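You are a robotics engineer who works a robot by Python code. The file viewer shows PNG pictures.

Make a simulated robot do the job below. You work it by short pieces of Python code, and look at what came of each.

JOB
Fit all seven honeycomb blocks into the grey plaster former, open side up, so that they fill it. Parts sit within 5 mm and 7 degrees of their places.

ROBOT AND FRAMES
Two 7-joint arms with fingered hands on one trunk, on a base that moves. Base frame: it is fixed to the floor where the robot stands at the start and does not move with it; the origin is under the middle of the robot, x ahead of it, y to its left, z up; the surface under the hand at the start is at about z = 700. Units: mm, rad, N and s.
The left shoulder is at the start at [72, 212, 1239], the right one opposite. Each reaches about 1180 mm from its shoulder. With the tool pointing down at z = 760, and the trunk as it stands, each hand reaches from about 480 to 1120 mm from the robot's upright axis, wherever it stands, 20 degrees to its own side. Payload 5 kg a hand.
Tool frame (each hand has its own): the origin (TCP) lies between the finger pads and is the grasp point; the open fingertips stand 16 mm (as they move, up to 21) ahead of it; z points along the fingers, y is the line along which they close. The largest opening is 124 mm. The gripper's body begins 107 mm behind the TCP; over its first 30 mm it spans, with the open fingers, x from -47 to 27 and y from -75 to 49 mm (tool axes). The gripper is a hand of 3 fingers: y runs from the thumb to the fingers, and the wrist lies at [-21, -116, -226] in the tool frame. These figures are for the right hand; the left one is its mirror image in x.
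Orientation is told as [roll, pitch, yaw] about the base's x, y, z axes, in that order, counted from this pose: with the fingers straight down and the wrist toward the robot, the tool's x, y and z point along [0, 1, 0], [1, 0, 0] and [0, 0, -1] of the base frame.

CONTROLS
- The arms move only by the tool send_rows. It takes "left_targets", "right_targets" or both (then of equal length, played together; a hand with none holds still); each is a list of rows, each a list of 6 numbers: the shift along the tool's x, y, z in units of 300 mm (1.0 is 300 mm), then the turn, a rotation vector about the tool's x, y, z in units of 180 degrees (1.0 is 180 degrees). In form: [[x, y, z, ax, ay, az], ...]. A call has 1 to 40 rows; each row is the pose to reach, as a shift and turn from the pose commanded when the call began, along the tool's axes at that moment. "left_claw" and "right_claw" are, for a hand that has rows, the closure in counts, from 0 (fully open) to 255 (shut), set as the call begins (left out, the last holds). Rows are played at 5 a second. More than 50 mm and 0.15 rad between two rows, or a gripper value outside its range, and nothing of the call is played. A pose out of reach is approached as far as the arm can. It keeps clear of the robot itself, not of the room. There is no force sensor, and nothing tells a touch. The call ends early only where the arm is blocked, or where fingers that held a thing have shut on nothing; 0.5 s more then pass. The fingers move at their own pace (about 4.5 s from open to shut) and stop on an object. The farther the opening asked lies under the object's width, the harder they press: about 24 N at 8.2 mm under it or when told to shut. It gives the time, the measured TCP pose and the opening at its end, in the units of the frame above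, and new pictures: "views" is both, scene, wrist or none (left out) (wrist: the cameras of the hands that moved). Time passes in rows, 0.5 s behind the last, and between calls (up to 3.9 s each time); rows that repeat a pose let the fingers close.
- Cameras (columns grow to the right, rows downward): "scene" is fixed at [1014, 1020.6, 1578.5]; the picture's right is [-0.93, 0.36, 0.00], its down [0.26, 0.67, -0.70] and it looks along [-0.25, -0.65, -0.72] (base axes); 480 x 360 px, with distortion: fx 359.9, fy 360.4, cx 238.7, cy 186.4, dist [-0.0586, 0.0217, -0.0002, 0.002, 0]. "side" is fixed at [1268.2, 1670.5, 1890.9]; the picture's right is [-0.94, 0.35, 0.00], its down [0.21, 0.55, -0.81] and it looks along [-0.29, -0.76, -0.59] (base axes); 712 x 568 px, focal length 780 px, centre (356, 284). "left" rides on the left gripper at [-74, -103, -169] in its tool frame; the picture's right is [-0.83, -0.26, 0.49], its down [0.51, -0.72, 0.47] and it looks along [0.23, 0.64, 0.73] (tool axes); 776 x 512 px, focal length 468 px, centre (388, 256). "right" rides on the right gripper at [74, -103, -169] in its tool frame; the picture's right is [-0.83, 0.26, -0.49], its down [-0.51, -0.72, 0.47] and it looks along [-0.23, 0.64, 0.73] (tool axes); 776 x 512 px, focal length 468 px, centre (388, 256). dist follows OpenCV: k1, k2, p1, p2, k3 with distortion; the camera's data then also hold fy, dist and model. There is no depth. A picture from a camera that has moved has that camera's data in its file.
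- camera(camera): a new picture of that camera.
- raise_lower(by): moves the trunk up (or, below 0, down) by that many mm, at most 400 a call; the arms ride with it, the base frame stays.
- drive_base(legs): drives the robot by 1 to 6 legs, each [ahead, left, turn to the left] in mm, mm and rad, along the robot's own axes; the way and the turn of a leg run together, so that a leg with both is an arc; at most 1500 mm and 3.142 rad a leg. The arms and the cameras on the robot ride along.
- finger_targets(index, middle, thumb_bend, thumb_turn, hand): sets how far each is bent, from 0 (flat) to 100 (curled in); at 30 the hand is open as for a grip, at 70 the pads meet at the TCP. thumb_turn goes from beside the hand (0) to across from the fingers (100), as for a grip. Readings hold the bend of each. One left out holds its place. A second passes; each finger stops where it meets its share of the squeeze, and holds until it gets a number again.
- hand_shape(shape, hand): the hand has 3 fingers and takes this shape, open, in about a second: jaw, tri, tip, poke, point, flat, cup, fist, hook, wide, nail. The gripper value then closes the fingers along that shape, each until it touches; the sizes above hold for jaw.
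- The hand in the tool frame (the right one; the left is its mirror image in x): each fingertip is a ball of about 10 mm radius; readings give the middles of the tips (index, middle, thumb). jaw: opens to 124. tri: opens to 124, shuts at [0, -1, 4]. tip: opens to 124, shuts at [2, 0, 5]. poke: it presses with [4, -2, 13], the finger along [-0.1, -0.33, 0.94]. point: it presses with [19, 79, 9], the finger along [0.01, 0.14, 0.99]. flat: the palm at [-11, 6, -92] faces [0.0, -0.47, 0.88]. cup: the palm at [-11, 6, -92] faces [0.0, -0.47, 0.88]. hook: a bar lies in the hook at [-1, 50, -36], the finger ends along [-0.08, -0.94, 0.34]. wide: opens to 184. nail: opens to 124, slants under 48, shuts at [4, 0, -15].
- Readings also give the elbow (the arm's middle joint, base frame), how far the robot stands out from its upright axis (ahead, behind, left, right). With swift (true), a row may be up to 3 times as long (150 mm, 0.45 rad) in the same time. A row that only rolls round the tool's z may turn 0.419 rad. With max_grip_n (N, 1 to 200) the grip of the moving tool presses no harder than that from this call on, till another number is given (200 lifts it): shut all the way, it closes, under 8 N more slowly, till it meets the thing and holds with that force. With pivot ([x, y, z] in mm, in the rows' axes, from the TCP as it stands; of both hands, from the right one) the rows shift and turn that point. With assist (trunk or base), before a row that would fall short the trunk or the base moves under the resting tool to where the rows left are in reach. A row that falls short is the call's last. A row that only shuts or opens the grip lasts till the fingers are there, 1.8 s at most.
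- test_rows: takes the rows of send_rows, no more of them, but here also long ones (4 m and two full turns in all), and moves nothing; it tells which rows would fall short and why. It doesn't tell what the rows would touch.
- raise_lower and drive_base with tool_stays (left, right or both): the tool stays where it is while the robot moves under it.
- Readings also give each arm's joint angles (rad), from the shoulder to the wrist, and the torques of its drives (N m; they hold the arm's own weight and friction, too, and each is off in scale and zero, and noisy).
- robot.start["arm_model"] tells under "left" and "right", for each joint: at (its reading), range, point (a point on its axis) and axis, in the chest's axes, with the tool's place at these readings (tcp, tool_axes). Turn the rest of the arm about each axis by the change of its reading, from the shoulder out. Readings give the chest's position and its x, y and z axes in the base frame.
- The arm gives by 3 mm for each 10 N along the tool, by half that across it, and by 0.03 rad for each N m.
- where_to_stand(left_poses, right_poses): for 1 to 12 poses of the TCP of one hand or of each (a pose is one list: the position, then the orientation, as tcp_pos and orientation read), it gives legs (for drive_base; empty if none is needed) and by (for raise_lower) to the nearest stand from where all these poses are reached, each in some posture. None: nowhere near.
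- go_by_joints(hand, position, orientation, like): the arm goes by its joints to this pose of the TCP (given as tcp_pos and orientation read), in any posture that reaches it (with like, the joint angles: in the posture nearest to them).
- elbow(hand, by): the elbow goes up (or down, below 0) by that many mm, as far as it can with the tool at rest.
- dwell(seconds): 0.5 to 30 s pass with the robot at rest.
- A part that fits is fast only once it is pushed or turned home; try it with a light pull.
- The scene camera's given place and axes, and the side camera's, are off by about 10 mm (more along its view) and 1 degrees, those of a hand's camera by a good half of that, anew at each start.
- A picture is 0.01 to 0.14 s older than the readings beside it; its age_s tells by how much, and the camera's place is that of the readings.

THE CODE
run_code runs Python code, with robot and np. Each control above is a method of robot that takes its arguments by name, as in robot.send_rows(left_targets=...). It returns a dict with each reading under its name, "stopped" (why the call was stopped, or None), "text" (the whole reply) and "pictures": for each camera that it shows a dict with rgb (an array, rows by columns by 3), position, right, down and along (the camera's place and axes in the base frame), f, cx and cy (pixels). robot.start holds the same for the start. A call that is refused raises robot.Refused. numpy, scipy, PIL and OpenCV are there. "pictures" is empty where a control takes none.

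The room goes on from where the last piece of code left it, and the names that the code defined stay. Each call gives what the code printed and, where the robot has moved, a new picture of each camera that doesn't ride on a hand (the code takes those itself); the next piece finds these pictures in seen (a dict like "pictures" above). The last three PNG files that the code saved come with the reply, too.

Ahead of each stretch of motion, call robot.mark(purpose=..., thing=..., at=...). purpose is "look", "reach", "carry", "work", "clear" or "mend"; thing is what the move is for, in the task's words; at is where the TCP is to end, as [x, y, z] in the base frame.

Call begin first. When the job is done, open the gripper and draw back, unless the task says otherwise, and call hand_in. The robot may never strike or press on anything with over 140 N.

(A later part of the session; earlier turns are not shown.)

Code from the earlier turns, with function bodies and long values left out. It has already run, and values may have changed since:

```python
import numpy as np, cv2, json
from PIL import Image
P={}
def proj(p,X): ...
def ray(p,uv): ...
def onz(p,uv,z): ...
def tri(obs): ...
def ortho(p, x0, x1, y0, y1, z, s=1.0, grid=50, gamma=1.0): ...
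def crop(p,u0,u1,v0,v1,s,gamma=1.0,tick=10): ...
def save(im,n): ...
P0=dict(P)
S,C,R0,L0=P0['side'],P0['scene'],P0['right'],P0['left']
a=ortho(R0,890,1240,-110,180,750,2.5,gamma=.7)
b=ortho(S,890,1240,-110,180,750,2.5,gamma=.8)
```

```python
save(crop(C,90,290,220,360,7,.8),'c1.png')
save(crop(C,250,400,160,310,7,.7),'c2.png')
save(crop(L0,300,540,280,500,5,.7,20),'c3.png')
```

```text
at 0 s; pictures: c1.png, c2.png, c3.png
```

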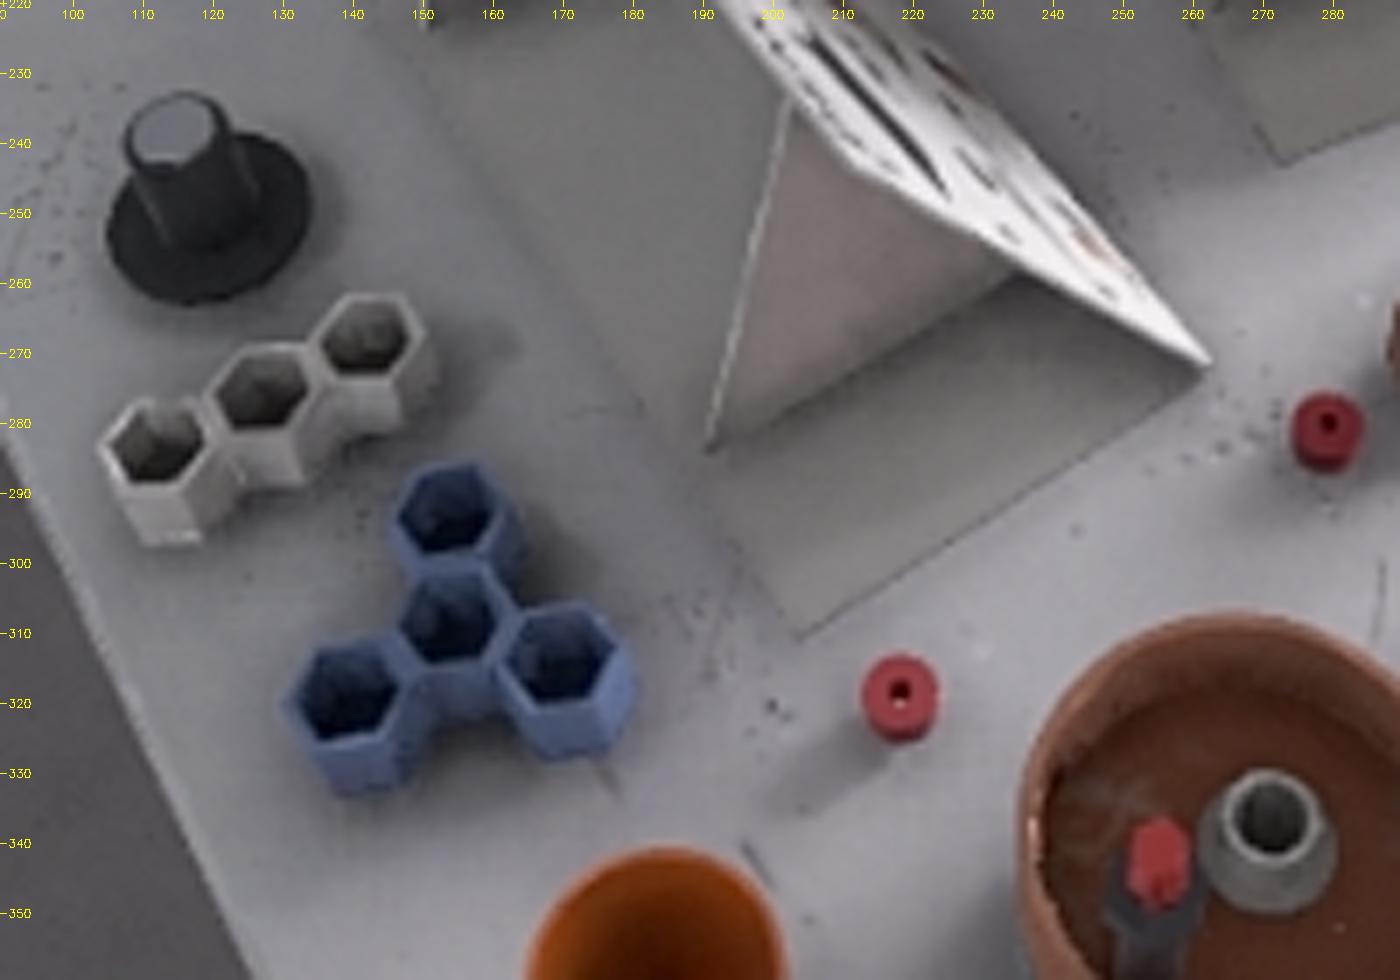

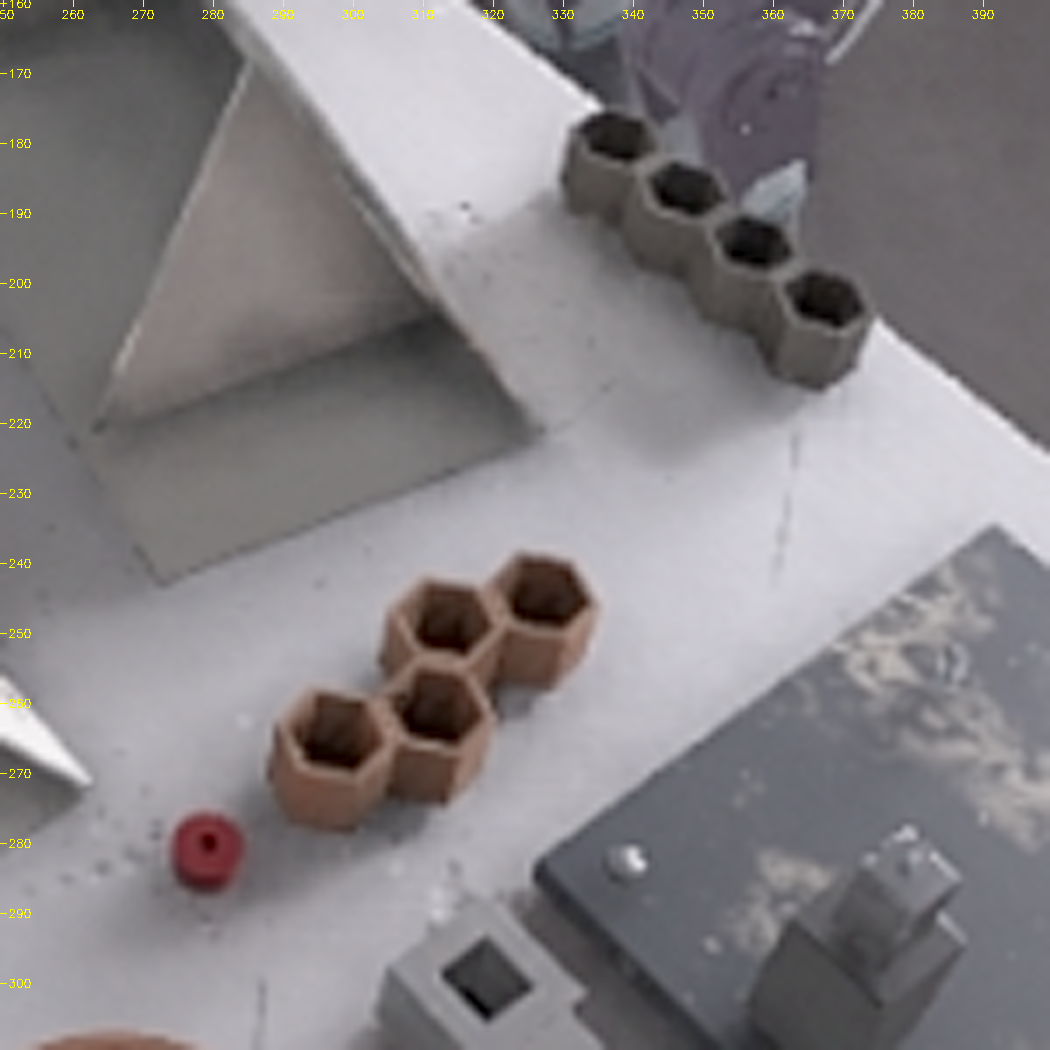

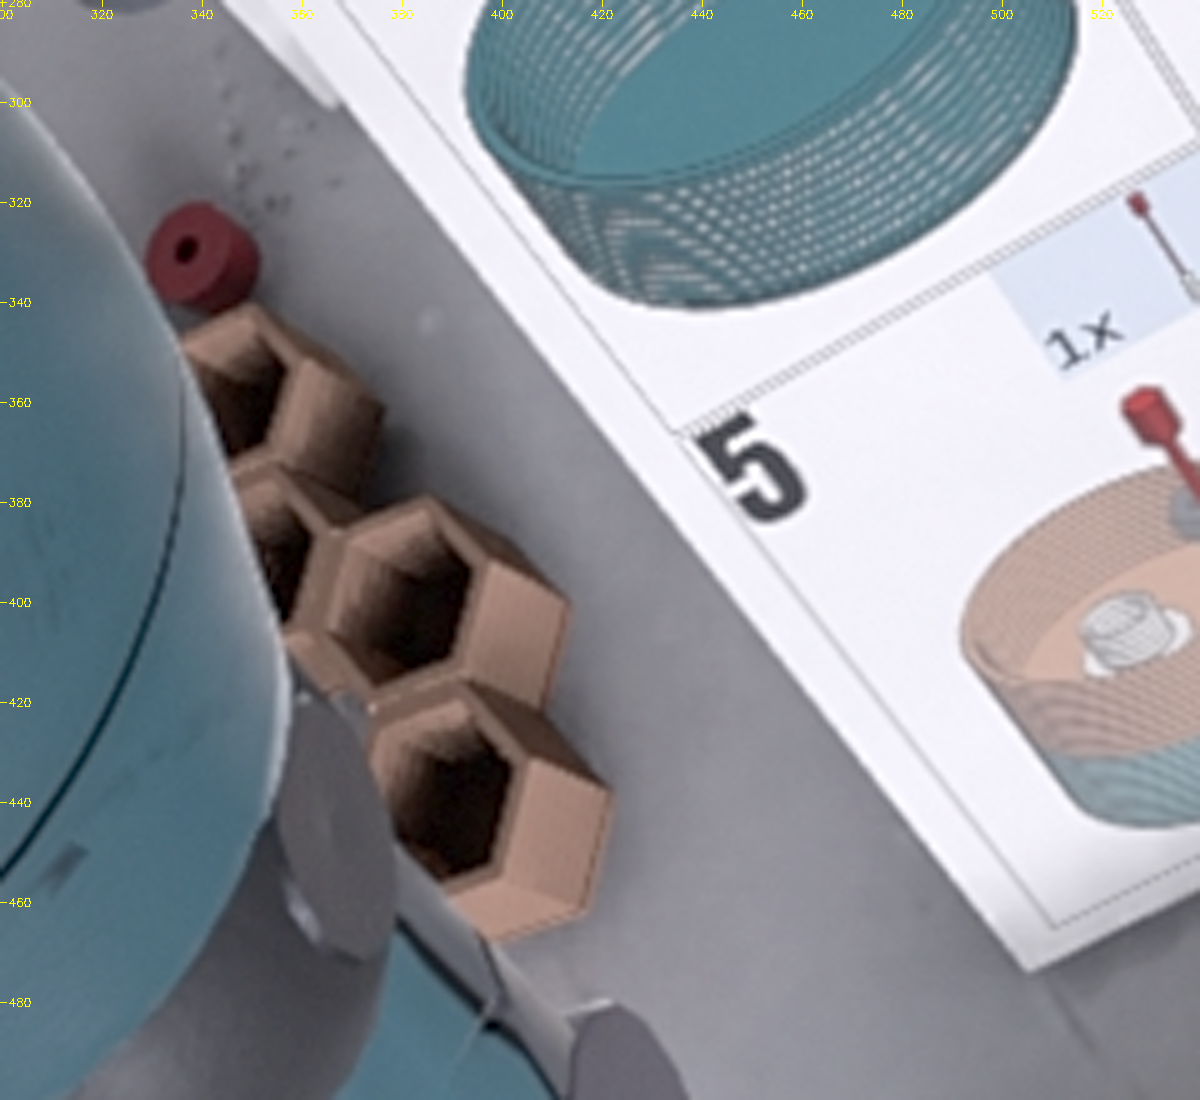

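```python
save(crop(S,225,505,155,435,4,.8,20),'c1.png')
save(crop(S,420,712,0,360,3.5,.6,20),'c2.png')
save(crop(C,280,480,0,250,4.5,.6,20),'c3.png')
```

```text
at 0 s; pictures: c1.png, c2.png, c3.png
```

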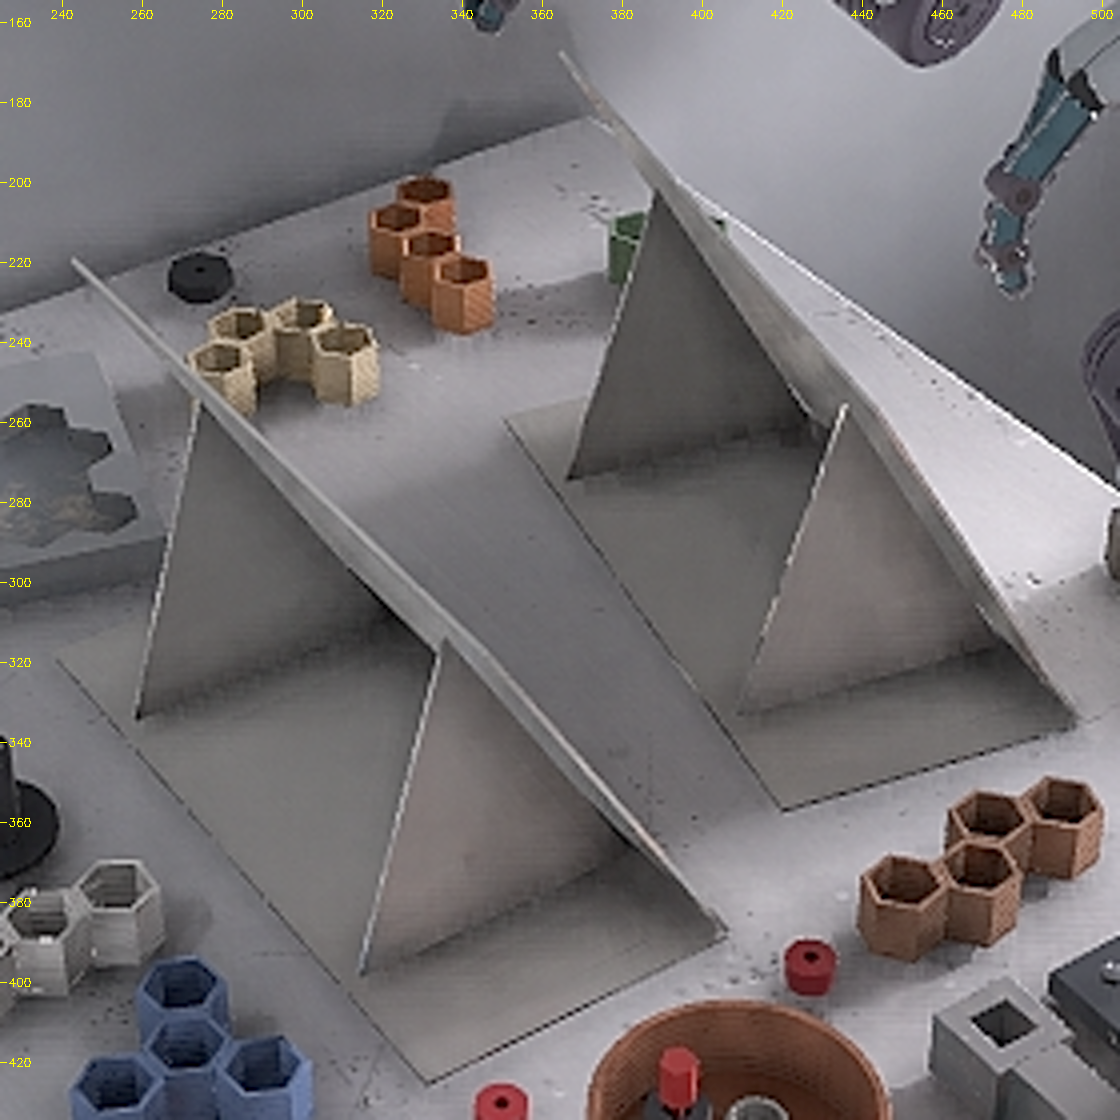

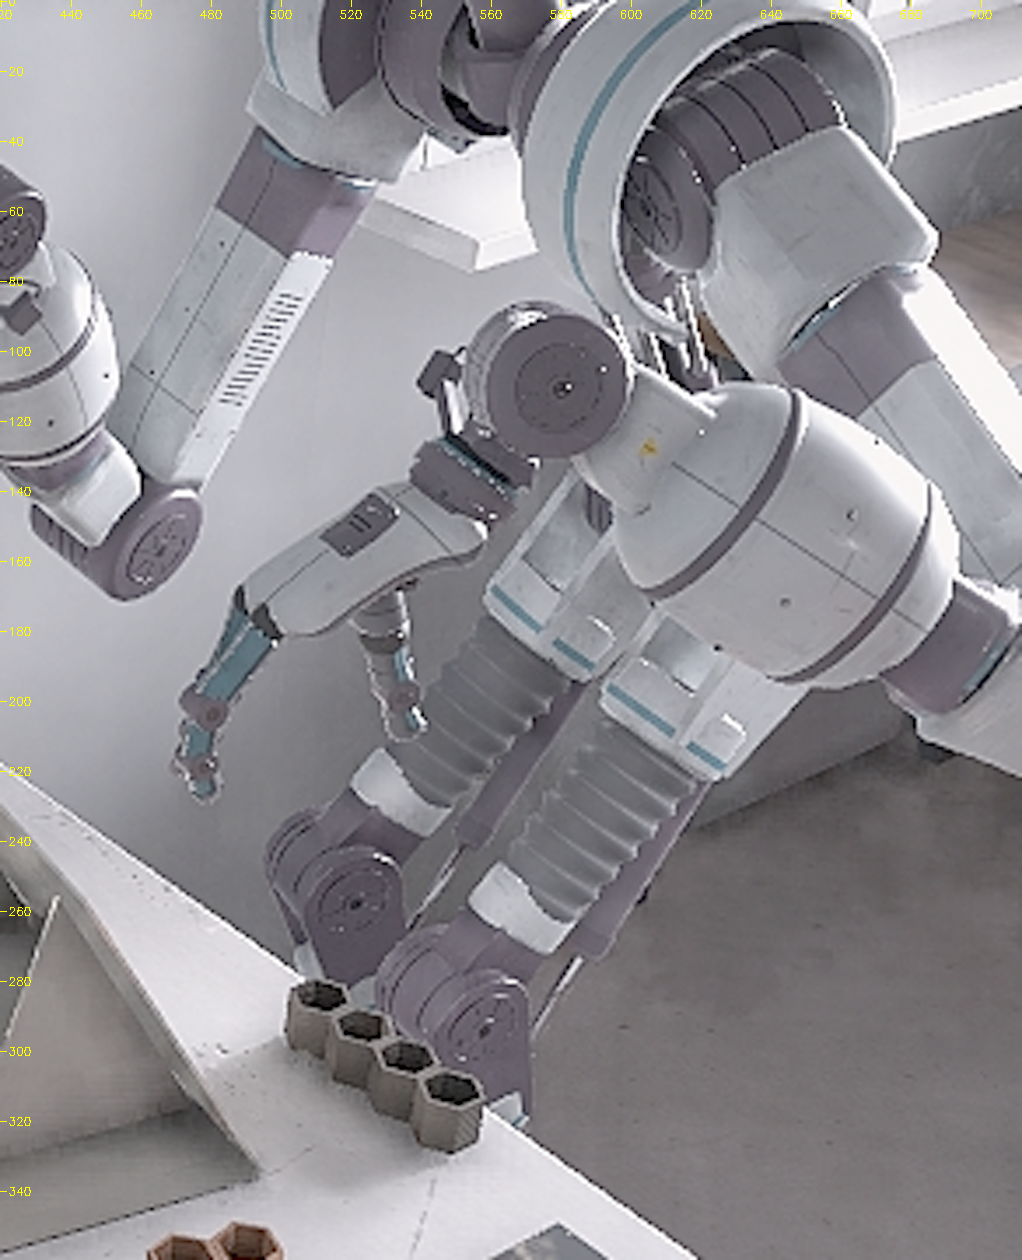

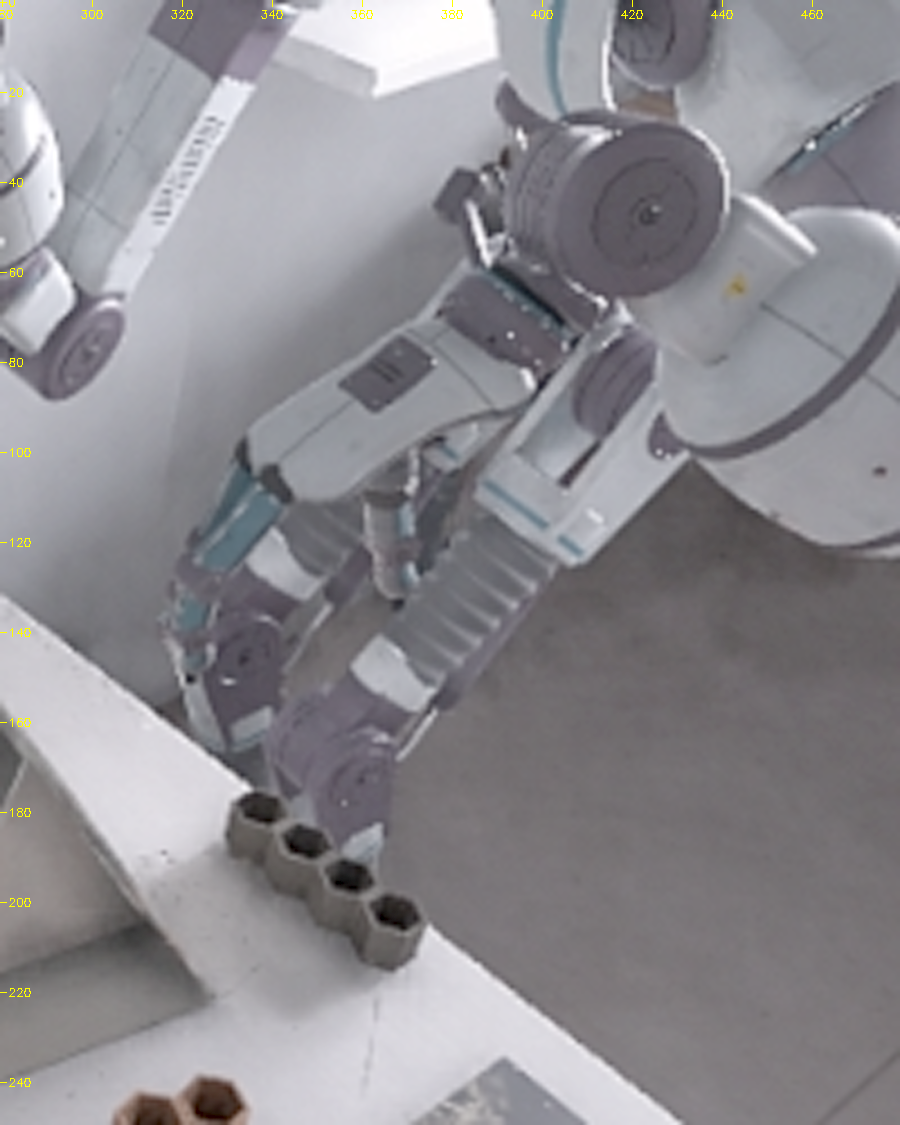

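```python
from scipy.optimize import least_squares
from scipy.spatial.transform import Rotation as Rot
def Rz(a): return np.array([[np.cos(a),-np.sin(a),0],[np.sin(a),np.cos(a),0],[0,0,1.]])
def camR(p):
    M=np.stack([p['right'],p['down'],p['along']],1);U,_,V=np.linalg.svd(M);return U@V
def adj(p,d):
    q=dict(p);M=camR(p);q['position']=p['position']+M@d[:3];M=M@Rot.from_rotvec(d[3:6]).as_matrix()
    q['right'],q['down'],q['along']=M.T;return q
cellobs={
'cream':[{'S':(279,244),'C':(168.3,147.3),'R':(330.5,168.7)},{'S':(284.7,235.7),'C':(172.7,140),'R':(350,198)},{'S':(299.5,233.3),'C':(183.7,138),'R':(335,222.5)},{'S':(310.7,239.6),'C':(191.2,143.3),'R':(296,214.5)}],
'orange':[{'S':(340.3,222),'C':(212.7,129),'R':(304,324)},{'S':(332.2,215.6),'C':(206.7,123.5),'R':(347.5,336.5)},{'S':(324.2,208.8),'C':(201,118.3),'R':(387.5,348.5)},{'S':(330.7,202),'C':(206.2,112.7),'R':(405.5,392)}],
'brown':[{'S':(449.7,374.7),'C':(297,263.7)},{'S':(469.7,371),'C':(311.9,260.2)},{'S':(471.3,358.3),'C':(313,247.8),'L':(379,399.3)},{'S':(490.7,354.7),'C':(327.3,244),'L':(386.5,438)}],
'dark':[{'S':(511,283.8),'C':(337.3,179)},{'S':(523,292.6),'C':(347.2,186.3)},{'S':(535.5,301.5),'C':(357,194)},{'S':(548.5,310.7),'C':(367.2,202.2)}],
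'white':[{'S':(216.4,390.7),'C':(111.3,282.5)},{'S':(235,383.3),'C':(126.8,274.6)},{'S':(253.7,375.8),'C':(142,267.2)}],
'blue':[{'S':(271,415.5),'C':(154.3,306.3)},{'S':(269.5,400.4),'C':(153.4,292)},{'S':(253,425.3),'C':(138.6,318)},{'S':(290.2,421),'C':(169.3,312.3)}],
'green':[{'R':(184,473),'C':(242.8,119.5)},{'R':(244,492),'C':(254.3,119.8)}]}
pts={'f_nl':{'S':(266.5,288.5),'R':(229.5,56)},'f_nr':{'S':(247.5,242.5),'R':(385,163)},
'f_fl':{'S':(152.5,310.5),'C':(71,206.3)},
'f_a':{'S':(204.7,252.5),'R':(401.7,110),'C':(115,154.7)},'f_b':{'S':(231.8,255.5),'R':(366.5,118.5),'C':(133.7,157)},'f_c':{'S':(156.5,261.5),'R':(422.7,70.7),'C':(80.5,162.5)},
'knob':{'S':(274.4,222),'C':(166.5,128.3),'R':(423,262)},
'red1':{'S':(427.3,393.6),'C':(279.4,280),'L':(336.8,329.4)},'red2':{'S':(350,430.4),'C':(218.1,318.3)},
'b1_tr':{'S':(364.7,167.5),'R':(224,43),'C':(231,95)},'b2_tr':{'S':(243,219.5),'C':(129.7,138.8)},
't_b1br':{'S':(350.5,259),'C':(220,157),'R':(174,260.5)},'t_b1bl':{'S':(420.5,357.2),'C':(272.8,243)},
't_b1fl':{'S':(494,336),'C':(327.3,221.3),'L':(505.6,473.6)},'t_b2fl':{'S':(406.5,388.3),'C':(262.5,271.3),'L':(366,301.3)},'t_b2bl':{'S':(331.6,425.7),'C':(204,311)},
't_spot':{'S':(435,378.5),'C':(284.4,262.4),'L':(385.3,343.8)},'t_spot2':{'S':(328,246),'C':(204,146.5),'R':(271,278)},
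't_corner':{'S':(102,276.5),'R':(444.5,58.5),'C':(42.3,173.5)},
'kneeL':{'S':(558.4,294),'C':(360,172.3)},'kneeR':{'S':(521.4,257.7),'C':(333.7,145.5)},
'wristL':{'S':(580.3,110.3),'C':(423.6,47.3)},'elbowR':{'S':(465.5,157),'C':(299.3,78)}}
cams0={'S':S,'C':C,'R':R0,'L':L0}
allp={f'{k}{i}':o for k,v in cellobs.items() for i,o in enumerate(v)};ncell=len(allp);allp.update(pts)
names=list(allp)
X0=np.array([tri([(cams0[c],uv) for c,uv in allp[n].items()])[0] for n in names])
links={'cream':[(0,1),(1,2),(2,3)],'orange':[(0,1),(1,2),(2,3)],'brown':[(0,1),(1,2),(2,3)],'dark':[(0,1),(1,2),(2,3)],'white':[(0,1),(1,2)],'blue':[(0,1),(0,2),(0,3)],'green':[(0,1)]}
def res(v):
    cams={c:adj(cams0[c],v[6*i:6*i+6]) for i,c in enumerate('SCRL')}
    zt,zb,zf,pitch=v[24:28];X=v[28:].reshape(-1,3);r=[]
    for i,c in enumerate('SCRL'):
        k=1 if c in 'SC' else .55
        r+=list(v[6*i:6*i+3]/(np.array([6,6,12])*k))+list(v[6*i+3:6*i+6]/(.011*k))
    for j,n in enumerate(names):
        for c,uv in allp[n].items(): r+=list((proj(cams[c],X[j])-uv)/.5)
        if j<ncell: r.append((X[j,2]-zb)/.2)
        if n.startswith('t_'): r.append((X[j,2]-zt)/1)
        if n.startswith('f_'): r.append((X[j,2]-zf)/.2)
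    for k,l in links.items():
        for a,b in l: r.append((np.linalg.norm(X[names.index(f'{k}{a}')]-X[names.index(f'{k}{b}')])-pitch)/.2)
    return np.array(r)
s=least_squares(res,np.r_[np.zeros(24),715,755,745,42,X0.ravel()],loss='soft_l1',f_scale=2,x_scale='jac')
np.set_printoptions(precision=3,suppress=True,linewidth=170)
print(s.cost,s.x[:24].reshape(4,6),s.x[24:28])
XP=dict(zip(names,s.x[28:].reshape(-1,3)))
for n in names: print(n,XP[n].round(1))
dcam={c:s.x[6*i:6*i+6] for i,c in enumerate('SCRL')}
```

```text
127.04731593957341 [[-6.301  0.282  0.702 -0.014 -0.009 -0.001]
 [ 4.247 -0.066 -5.44  -0.003  0.006  0.006]
 [-1.082  0.755 -7.566  0.007  0.001 -0.001]
 [ 0.73  -1.227  4.221 -0.002  0.001 -0.005]] [699.913 739.878 729.194  42.427]
cream0 [877.2 -13.4 739.8]
cream1 [853.2 -48.2 739.9]
cream2 [810.9 -45.1 739.9]
cream3 [793.   -6.6 739.9]
orange0 [690.6 -60.3 739.9]
orange1 [ 700.8 -101.4  739.9]
orange2 [ 710.4 -142.7  739.9]
orange3 [ 679.8 -172.1  739.9]
brown0 [671.2 594.5 739.9]
brown1 [629.  599.7 739.9]
brown2 [604.5 565.1 739.9]
brown3 [562.2 568.4 739.9]
dark0 [391.6 355.4 739.9]
dark1 [381.1 396.5 739.9]
dark2 [371.  437.7 739.9]
dark3 [360.8 478.9 739.9]
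white0 [1148.9  468.1  739.9]
white1 [1107.3  459.7  739.9]
white2 [1065.5  451.8  739.9]
blue0 [1060.5  575.8  739.9]
blue1 [1052.3  534.2  739.9]
blue2 [1100.7  589.4  739.9]
blue3 [1028.2  603.3  739.9]
green0 [550.  -29.7 739.9]
green1 [553.8 -71.9 739.9]
f_nl [955.  148.6 729.2]
f_nr [950.3 -69.  729.2]
f_fl [1234.3  139.1  729.2]
f_a [1068.1  -59.7  729.2]
f_b [1004.8  -22.3  729.2]
f_c [1192.7  -63.2  729.2]
knob [ 851.9 -162.2  716.5]
red1 [730.3 608.8 716.5]
red2 [918.9 651.4 719.1]
b1_tr [665.1  62.3 965.2]
b2_tr [1003.8  188.   964. ]
t_b1br [705.9  63.9 700.4]
t_b1bl [688.8 483.4 700. ]
t_b1fl [496.4 475.7 700.1]
t_b2fl [758.  563.8 700.9]
t_b2bl [944.3 610.6 700.1]
t_spot [686.5 556.  699.3]
t_spot2 [740.7 -18.3 699.4]
t_corner [1333.7  -94.9  699.1]
kneeL [ 76.6 141.8 470.2]
kneeR [ 79.7 -70.3 464.3]
wristL [ 380.5  490.4 1251.4]
elbowR [ 217.6 -242.3  764.1]
at 0 s; pictures: none, as the robot has not moved
```

```python
cams={c:adj(cams0[c],dcam[c]) for c in 'SCRL'}
for n in names:
    e={c:(proj(cams[c],XP[n])-uv).round(1) for c,uv in allp[n].items()}
    if max(np.abs(v).max() for v in e.values())>0.9: print(n,e)
PITCH=42.4
fcells=[(0,k) for k in range(0,11,2)]+[(1,k) for k in range(1,10,2)]+[(2,k) for k in range(0,11,2)]+[(3,k) for k in range(1,10,2)]+[(4,k) for k in range(4,11,2)]
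def floc(c,pitch=None):
    pitch=pitch or PITCH
    return np.array([c[1]*pitch/2,-c[0]*pitch*np.sqrt(3)/2])
FL=np.array([floc(c) for c in fcells])
blocks={k:np.array([XP[f'{k}{i}'][:2] for i in range(len(v))]) for k,v in cellobs.items()}
g=blocks['green'];d=g[1]-g[0];blocks['green']=np.vstack([g,g[0]+Rz(-np.pi/3)[:2,:2]@d]);print(blocks['green'])
opts={}
for k,B in blocks.items():
    d=B[1]-B[0];a0=np.arctan2(d[1],d[0]);o={}
    for r in range(6):
        rot=r*np.pi/3-a0;rot=(rot+np.pi)%(2*np.pi)-np.pi
        Q=(B-B[0])@Rz(rot)[:2,:2].T
        for f in FL:
            D=np.linalg.norm((Q+f)[:,None]-FL[None],axis=2)
            if D.min(1).max()<10: o.setdefault(frozenset(D.argmin(1).tolist()),[]).append((round(np.degrees(rot)),D.argmin(1).tolist()))
    opts[k]=o
sols=[]
def solve(left,used,cur):
    if not left: sols.append(dict(cur));return
    f=min(set(range(26))-used)
    for k in left:
        for s_ in opts[k]:
            if f in s_ and not s_&used: solve([x for x in left if x!=k],used|s_,cur+[(k,s_)])
solve(list(blocks),frozenset(),[])
print(len(sols))
col={'cream':(230,210,160),'orange':(230,120,50),'brown':(150,90,60),'dark':(70,70,60),'white':(240,240,240),'blue':(70,100,190),'green':(70,150,70)}
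def hexv(c,a,r): return np.array([c+r*np.array([np.cos(a+np.pi/6+i*np.pi/3),np.sin(a+np.pi/6+i*np.pi/3)]) for i in range(6)])
ims=[]
for i,s_ in enumerate(sols):
    im=np.full((300,230,3),30,np.uint8)
    for k,cs in s_.items():
        for c in cs:
            h=hexv(FL[c],0,23.5);cv2.fillPoly(im,[np.stack([40-h[:,1],265-h[:,0]],1).astype(np.int32)],col[k])
            cv2.putText(im,str(c),(int(32-FL[c][1]),int(269-FL[c][0])),0,.4,(0,0,0),1)
    cv2.putText(im,str(i),(5,18),0,.6,(255,255,0),1);ims.append(im)
    print(i,{k:[o[0] for o in opts[k][s_[k]]] for k in blocks})
while len(ims)%6: ims.append(ims[0]*0)
save(np.vstack([np.hstack(ims[i:i+6]) for i in range(0,len(ims),6)]),'sols.png')
save(np.hstack([ortho(cams[c],930,1260,-100,170,729.2,1.9,gamma=.7) for c in 'RSC']),'c1.png')
```

```text
cream0 {'S': array([0.4, 0.4]), 'C': array([0.1, 0.2]), 'R': array([ 0.1, -1. ])}
green0 {'R': array([ 0.2, -0. ]), 'C': array([6.4, 5.5])}
green1 {'R': array([-0.2,  0.1]), 'C': array([-10.1,  -0.4])}
b1_tr {'S': array([0. , 0.2]), 'R': array([-0.1,  0.1]), 'C': array([-2.2, -3.3])}
t_b2fl {'S': array([-0.1, -0.1]), 'C': array([0., 1.]), 'L': array([0.3, 0.1])}
[[549.977 -29.68 ]
 [553.767 -71.948]
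 [515.267 -54.096]]
1
0 {'cream': [-115], 'orange': [76], 'brown': [-113, 67], 'dark': [-104, 76], 'white': [169, -11], 'blue': [161, -79, 41], 'green': [85, -155, -35]}
at 0 s; pictures: sols.png, c1.png
```

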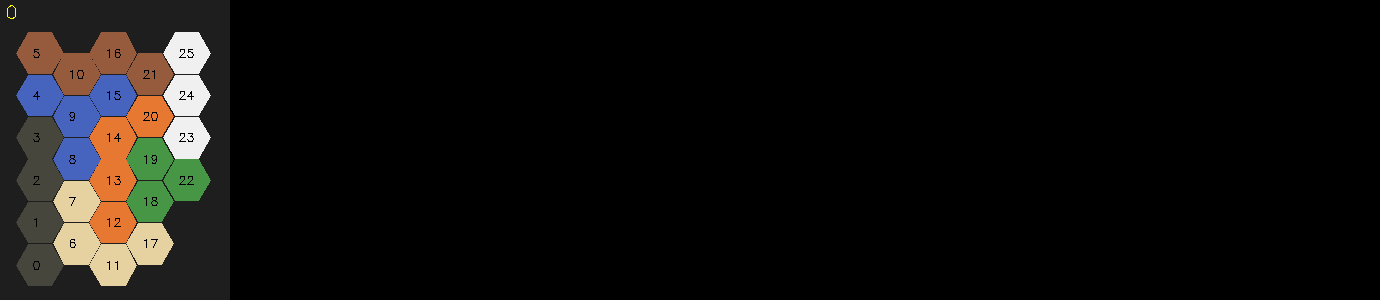

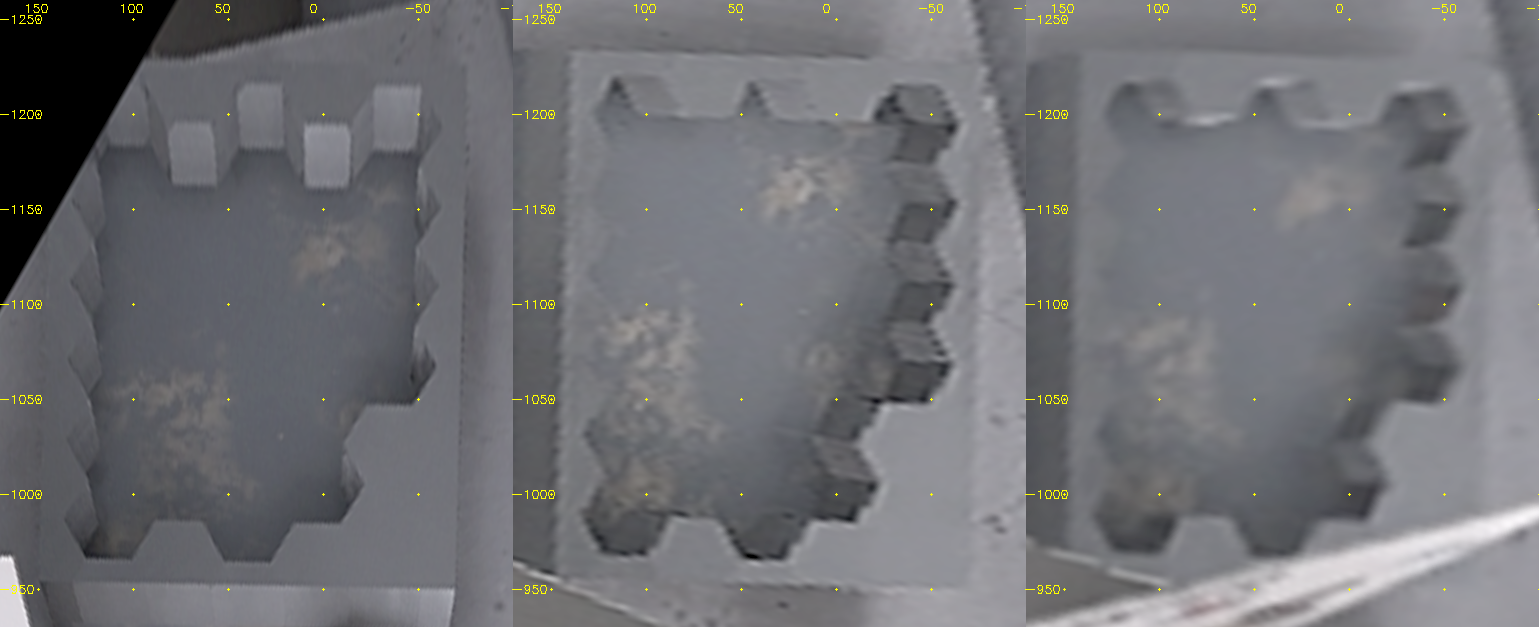

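```python
save(ortho(cams['S'],200,1450,-500,1200,700,0.85,100),'o_side.png')
save(ortho(cams['C'],200,1450,-500,1200,700,0.85,100),'o_scene.png')
import time
t0=time.time()
for nm,kw in [('R far',dict(right_poses=[[1185,50,745,0,0,0]])),('R far y.5',dict(right_poses=[[1185,50,745,0,0,0.5]])),('R far y1.57',dict(right_poses=[[1185,50,745,0,0,1.57]])),('R far -1.57',dict(right_poses=[[1185,50,745,0,0,-1.57]])),('L far',dict(left_poses=[[1185,50,745,0,0,0]])),('L white',dict(left_poses=[[1107,460,730,0,0,0.2]])),('L white -1.37',dict(left_poses=[[1107,460,730,0,0,-1.37]])),('R white',dict(right_poses=[[1107,460,730,0,0,1.76]])),('R dark',dict(right_poses=[[376,417,730,0,0,0.25]]))]:
    r=robot.where_to_stand(**kw);print(nm,r['text'] if r else r,time.time()-t0)
r=robot.test_rows(right_targets=[[0,1,0,0,0,0],[0.3,1.5,0.3,0,0,0],[0.3,1.8,0.6,0,0,0]]);print(r)
```

```text
R far legs: [[150.0, -75.0, 0.0], [0.0, 0.0, 0.524]]
by: -300.0 0.26900339126586914
R far y.5 legs: [[150.0, -75.0, 0.0], [0.0, 0.0, 0.524]]
by: -300.0 0.5060746669769287
R far y1.57 legs: [[150.0, -75.0, 0.0], [0.0, 0.0, 0.524]]
by: -400.0 0.7688009738922119
R far -1.57 legs: [[150.0, -75.0, 0.0], [0.0, 0.0, 1.047]]
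by: -400.0 1.0179965496063232
L far legs: [[150.0, -75.0, 0.0], [0.0, 0.0, -0.262]]
by: -300.0 1.248136043548584
L white legs: [[75.0, 150.0, 0.0], [0.0, 0.0, -0.262]]
by: -300.0 1.543006420135498
L white -1.37 legs: [[75.0, 225.0, 0.0], [0.0, 0.0, -0.524]]
by: -400.0 1.8494319915771484
R white legs: [[75.0, 225.0, 0.0], [0.0, 0.0, 1.047]]
by: -400.0 2.1495630741119385
R dark legs: []
by: 0.0 2.321063995361328
{'stopped': None, 'text': 'right hand would fall short: row 3 (row 3: the arm is stretched; short by 99.0 mm and 0.0 rad; the last pose is in reach with the trunk moved by -250.0 mm; with assist the robot looks for a place from which the rows are in reach)\nright fingertips at the last pose, as now bent (base frame): [[1208.0, 25.0, 745.0], [1209.0, 0.0, 744.0], [1065.0, 16.0, 747.0]]', 'right hand would fall short': 'row 3 (row 3: the arm is stretched; short by 99.0 mm and 0.0 rad; the last pose is in reach with the trunk moved by -250.0 mm; with assist the robot looks for a place from which the rows are in reach)', 'right fingertips at the last pose, as now bent (base frame)': [[1208.0, 25.0, 745.0], [1209.0, 0.0, 744.0], [1065.0, 16.0, 747.0]], 'pictures': {}}
at 0 s; pictures: scene, side, o_side.png, o_scene.png
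```

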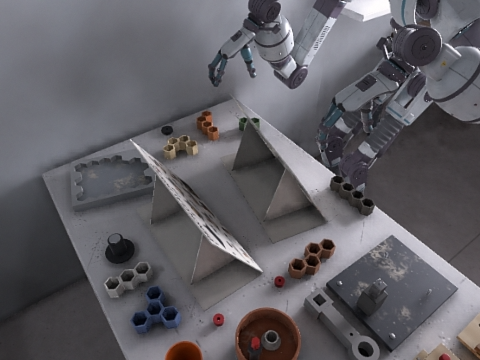

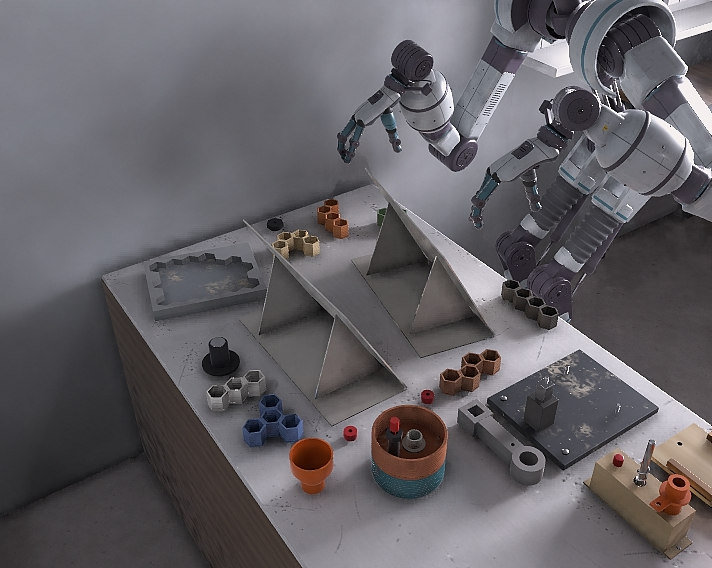

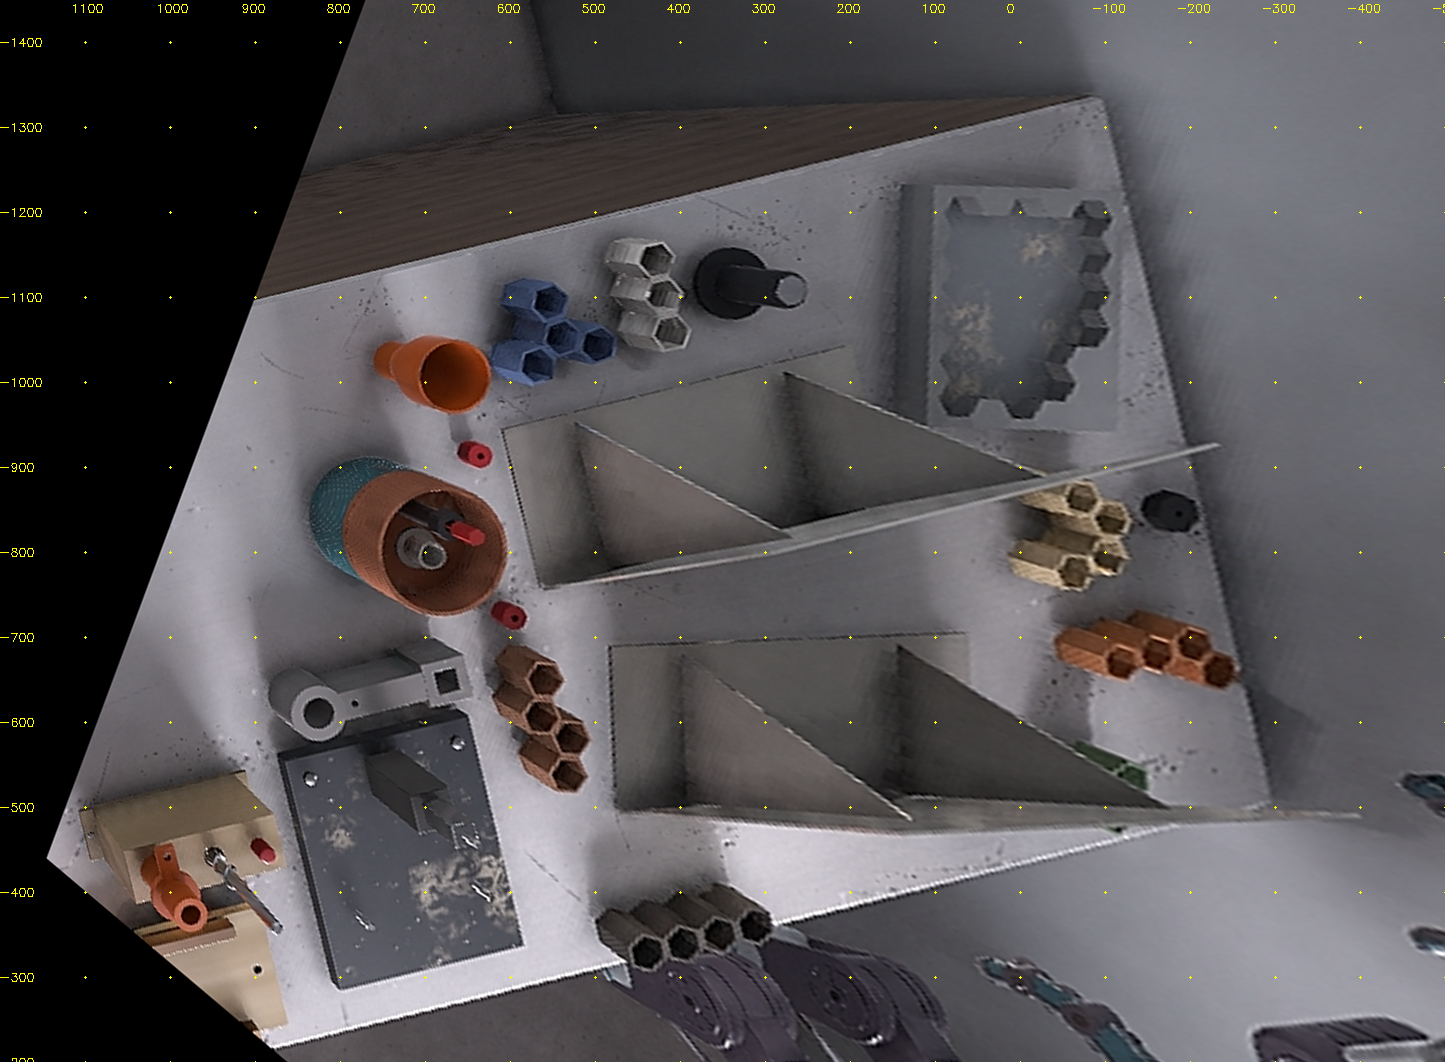

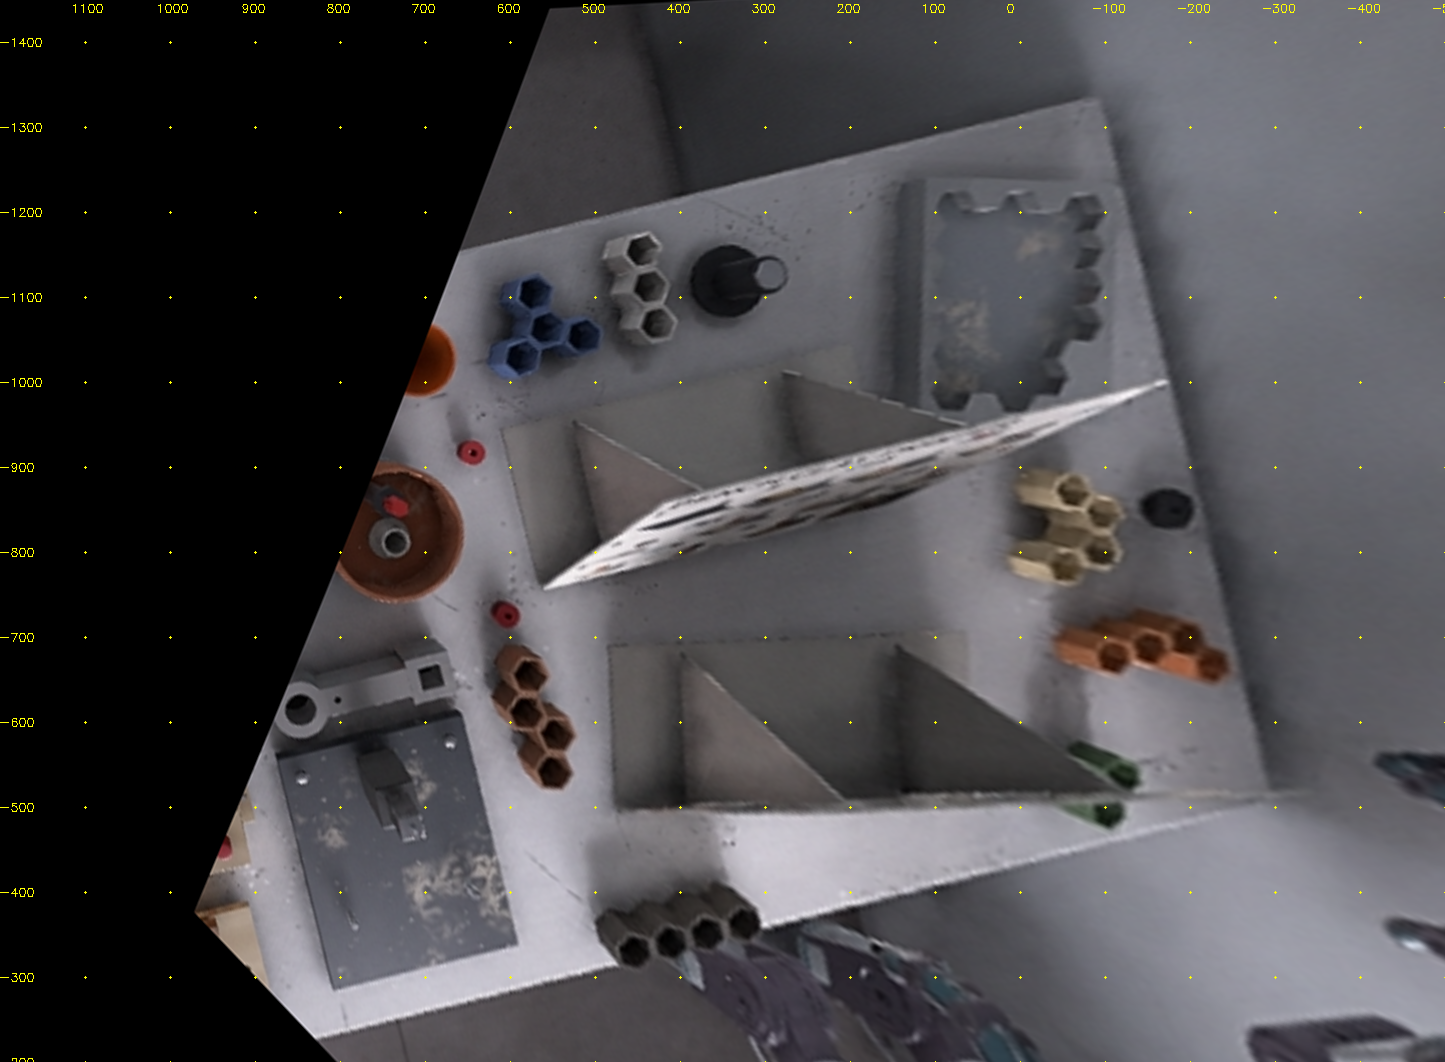

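```python
TA=np.radians(13.45);TU=np.array([np.cos(TA),np.sin(TA),0]);TV=np.array([-np.sin(TA),np.cos(TA),0])
def tuv(X): X=np.asarray(X);return np.stack([X@TU,X@TV,X[...,2]],-1).round(0)
for c,uv in [('S',(0,518)),('S',(135,456)),('C',(0,324)),('C',(78,276)),('C',(317,157)),('S',(620,236)),('S',(676,210))]:
    X=onz(cams[c],uv,0);print(c,X,tuv(X))
X,e=tri([(cams['S'],(555.5,76.5)),(cams['C'],(362.5,21))]);print('sill',X,tuv(X),e)
X,e=tri([(cams['S'],(555.5,68)),(cams['C'],(362,15))]);print('sill',X,tuv(X),e)
print('b2 tl',onz(cams['C'],(211.5,243),964),'b1 tl',onz(cams['C'],(283.5,164),965))
for nm,a,b in [('tamper top',(218,341.7),(114.3,238)),('funnel rim',(311,454),(183,360)),('planter red',(394.7,420),(255,340)),('press post',(546,382),(379,283.5))]:
    print(nm,tri([(cams['S'],a),(cams['C'],b)]))
AM=robot.start['arm_model']
def rodr(ax,th):
    K=np.array([[0,-ax[2],ax[1]],[ax[2],0,-ax[0]],[-ax[1],ax[0],0]]);return np.eye(3)+np.sin(th)*K+(1-np.cos(th))*K@K
ARM={h:dict(at=np.array(m['at']),pt=np.array(m['point']),ax=np.array(m['axis'])/np.linalg.norm(m['axis'],axis=1)[:,None],tcp=np.array(m['tcp']),R=np.array(m['tool_axes']).T,rng=np.array(m['range'])) for h,m in AM.items()}
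def fk(h,q,cp,cR):
    m=ARM[h];R=cR.copy();t=np.array(cp,float);pts=[];axs=[]
    for i in range(7):
        pts.append(R@m['pt'][i]+t);axs.append(R@m['ax'][i])
        Ri=rodr(m['ax'][i],q[i]-m['at'][i]);t=t+R@(m['pt'][i]-Ri@m['pt'][i]);R=R@Ri
    return R@m['tcp']+t,R@m['R'],np.array(pts),np.array(axs)
st=robot.start
for h in ['left','right']:
    o=fk(h,st[h+'_joint angles'],st['chest position'],np.array(st['chest axes']).T);print(h,o[0],'\n',o[1],'\n',o[2],'\n',o[3])
    print('in tool',(o[2][5:]-o[0])@o[1],o[3][6]@o[1])
print(fk('right',np.zeros(7),np.zeros(3),np.eye(3)))
```

```text
S [1765.381   -8.59     0.   ] [1715. -419.    0.]
S [1367.82  -107.428   -0.   ] [1305. -423.   -0.]
C [1786.845    9.647    0.   ] [1740. -406.    0.]
C [1424.904 -118.449    0.   ] [1358. -447.    0.]
C [-137.946 -462.842    0.   ] [-242. -418.    0.]
S [-798.053 -630.587    0.   ] [-923. -428.    0.]
S [-1169.778  -723.885     0.   ] [-1306.  -432.     0.]
sill [ -67.181 -247.048  979.096] [-123. -225.  979.] [array([-0. , -0.1]), array([0., 0.])]
sill [ -89.677 -285.9    988.266] [-154. -257.  988.] [array([-0., -0.]), array([0., 0.])]
b2 tl [903.939 599.329 964.   ] b1 tl [656.19  437.013 965.   ]
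tamper top (array([1117.183,  352.584,  771.426]), [array([-0.2, -0.1]), array([0.1, 0.1])])
funnel rim (array([1026.409,  741.359,  789.099]), [array([-0., -0.]), array([0., 0.])])
planter red (array([881.587, 784.481, 867.325]), [array([-0.2,  0. ]), array([ 0.2, -0. ])])
press post (array([550.503, 757.328, 823.374]), [array([-0.4,  0.2]), array([ 0.4, -0.2])])
left [ 490.274  436.431 1013.943] 
 [[ 0.001  1.     0.001]
 [ 1.    -0.    -0.002]
 [-0.002  0.001 -1.   ]] 
 [[  72.39   128.    1239.86 ]
 [  72.39   211.8   1239.86 ]
 [  49.936  336.874 1173.099]
 [  31.079  638.923 1025.292]
 [ 155.647  600.268 1090.436]
 [ 374.352  458.257 1239.394]
 [ 407.46   458.171 1195.459]] 
 [[ 0.    -1.     0.   ]
 [ 0.948  0.    -0.319]
 [ 0.156 -0.871  0.465]
 [ 0.325 -0.399 -0.858]
 [-0.728  0.473 -0.496]
 [-0.379 -0.881 -0.284]
 [-0.602  0.002  0.798]]
in tool [[  21.323 -115.768 -225.581]
 [  21.341  -82.692 -181.621]] [-0.    -0.602 -0.799]
right [596.943 -73.532 930.146] 
 [[-0.001  1.     0.   ]
 [ 1.     0.001  0.   ]
 [ 0.     0.    -1.   ]] 
 [[  72.39  -127.9   1239.86 ]
 [  72.39  -211.6   1239.86 ]
 [ 120.529 -227.717 1105.593]
 [ 264.9   -252.066  802.215]
 [ 354.908 -197.693  903.274]
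 [ 481.121  -94.945 1155.613]
 [ 514.248  -94.914 1111.748]] 
 [[ 0.    -1.     0.   ]
 [-0.941  0.    -0.338]
 [ 0.336 -0.112 -0.935]
 [ 0.31  -0.925  0.222]
 [ 0.42   0.342  0.84 ]
 [ 0.301 -0.926  0.227]
 [ 0.602  0.    -0.799]]
in tool [[ -21.326 -115.806 -225.487]
 [ -21.319  -82.684 -181.617]] [0.    0.602 0.799]
(array([  -23.062,  -190.496, -1169.861]), array([[-0.   ,  0.799, -0.602],
       [ 1.   ,  0.   , -0.   ],
       [-0.   , -0.602, -0.799]]), array([[  20.   , -128.   ,    0.   ],
       [  20.   , -211.7  ,    0.   ],
       [  19.979, -211.775, -143.54 ],
       [  55.95 , -211.77 , -478.463],
       [  20.098, -211.774, -619.828],
       [  20.122, -211.796, -920.09 ],
       [  20.178, -211.809, -975.058]]), array([[ 0., -1.,  0.],
       [-1.,  0., -0.],
       [ 0., -0., -1.],
       [ 0., -1.,  0.],
       [ 0., -0., -1.],
       [ 0., -1.,  0.],
       [ 0.,  0., -1.]]))
at 0 s; pictures: none, as the robot has not moved
```

```python
def Rx(a): return np.array([[1,0,0],[0,np.cos(a),-np.sin(a)],[0,np.sin(a),np.cos(a)]])
def Ry(a): return np.array([[np.cos(a),0,np.sin(a)],[0,1,0],[-np.sin(a),0,np.cos(a)]])
RT0=np.array([[0,1,0],[1,0,0],[0,0,-1.]]).T
def o2R(o): return Rz(o[2])@Ry(o[1])@Rx(o[0])@RT0
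def R2o(R): return Rot.from_matrix(R@RT0.T).as_euler('xyz')
HS=np.array([[-21,-116,-226,56],[-21,-78,-175,44],[-15,-45,-150,38],[-10,-10,-128,36],[-8,25,-105,34],[-4,50,-75,28],[-4,50,-45,26],[0,-50,-105,24],[0,-55,-65,20],[74,-103,-169,24],[35,-95,-175,18]],float)
def spheres(h,q,cp,cR):
    p,R,pts,axs=fk(h,q,cp,cR);hs=HS.copy()
    if h=='left': hs[:,0]*=-1
    out=[np.c_[hs[:,:3]@R.T+p,hs[:,3]]]
    W=pts[5];fa=(pts[4]-W);fa/=np.linalg.norm(fa)
    out.append([np.r_[W+fa*d,r] for d,r in [(50,44),(90,52),(150,80),(185,82),(220,76),(290,52),(350,52),(400,52)]])
    out.append([np.r_[pts[3],58]])
    ua=pts[2]-pts[1];ua/=np.linalg.norm(ua)
    out.append([np.r_[pts[1]+ua*d,r] for d,r in [(0,125),(110,78),(180,58),(250,56),(320,54),(390,54),(440,54)]])
    return np.vstack(out)
B1=np.array([[496.4,475.7,700],[512.8,56.3,700],[665.1,62.3,965]]);B2=np.array([[758,563.8,700],[857.9,152.5,700],[1003.8,188,964]])
def drect(X,B):
    a=B[0]-B[1];b=B[2]-B[1];b=b-a*(a@b)/(a@a)
    s=np.clip((X-B[1])@a/(a@a),0,1);t=np.clip((X-B[1])@b/(b@b),0,1)
    return np.linalg.norm(X-B[1]-s[:,None]*a-t[:,None]*b,axis=1)
CYL={'tamper':(1117,353,20,772),'funnel':(1026,741,46,792),'planter':(850,770,78,810),'stick':(881,784,15,870),'post':(550,757,35,826)}
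def clear(sp,detail=False):
    X=sp[:,:3];r=sp[:,3]
    d={'b1':drect(X,B1)-r,'b2':drect(X,B2)-r,'wall':X@TV+412-r}
    u=X@TU;d['table']=np.hypot(np.maximum(418-u,0),np.maximum(X[:,2]-700,0))-r+30
    for k,(x,y,rr,z) in CYL.items(): d[k]=np.hypot(np.maximum(np.hypot(X[:,0]-x,X[:,1]-y)-rr,0),np.maximum(X[:,2]-z,0))-r
    k=min(d,key=lambda k:d[k].min())
    if detail: return {k:(round(v.min()),int(v.argmin())) for k,v in d.items() if v.min()<90}
    return d[k].min(),k,int(d[k].argmin())
cp0=np.array(st['chest position']);cR0=np.array(st['chest axes']).T
ims=[]
for c,sc in [('S',2),('C',3)]:
    p=cams[c];im=cv2.resize(p['rgb'],None,fx=sc,fy=sc,interpolation=cv2.INTER_CUBIC)
    for h in ['left','right']:
        for s_ in spheres(h,st[h+'_joint angles'],cp0,cR0):
            uv=(proj(p,s_[:3])+.5)*sc;z=(s_[:3]-p['position'])@p['along'];cv2.circle(im,tuple(uv.astype(int)),int(s_[3]*p['f']/z*sc),(0,255,0),1)
        for t_ in st[h+'_fingertips']:
            uv=(proj(p,o2R(st[h+'_orientation'])@np.array(t_)+st[h+'_tcp_pos'])+.5)*sc;cv2.circle(im,tuple(uv.astype(int)),3,(255,0,0),-1)
    for B in (B1,B2):
        Q=np.array([B[0],B[1],B[2],B[2]+B[0]-B[1]]);cv2.polylines(im,[((proj(p,Q)+.5)*sc).astype(np.int32)],True,(255,0,0),1)
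    save(im,f'c{c}.png')
```

```text
at 0 s; pictures: cS.png, cC.png
```

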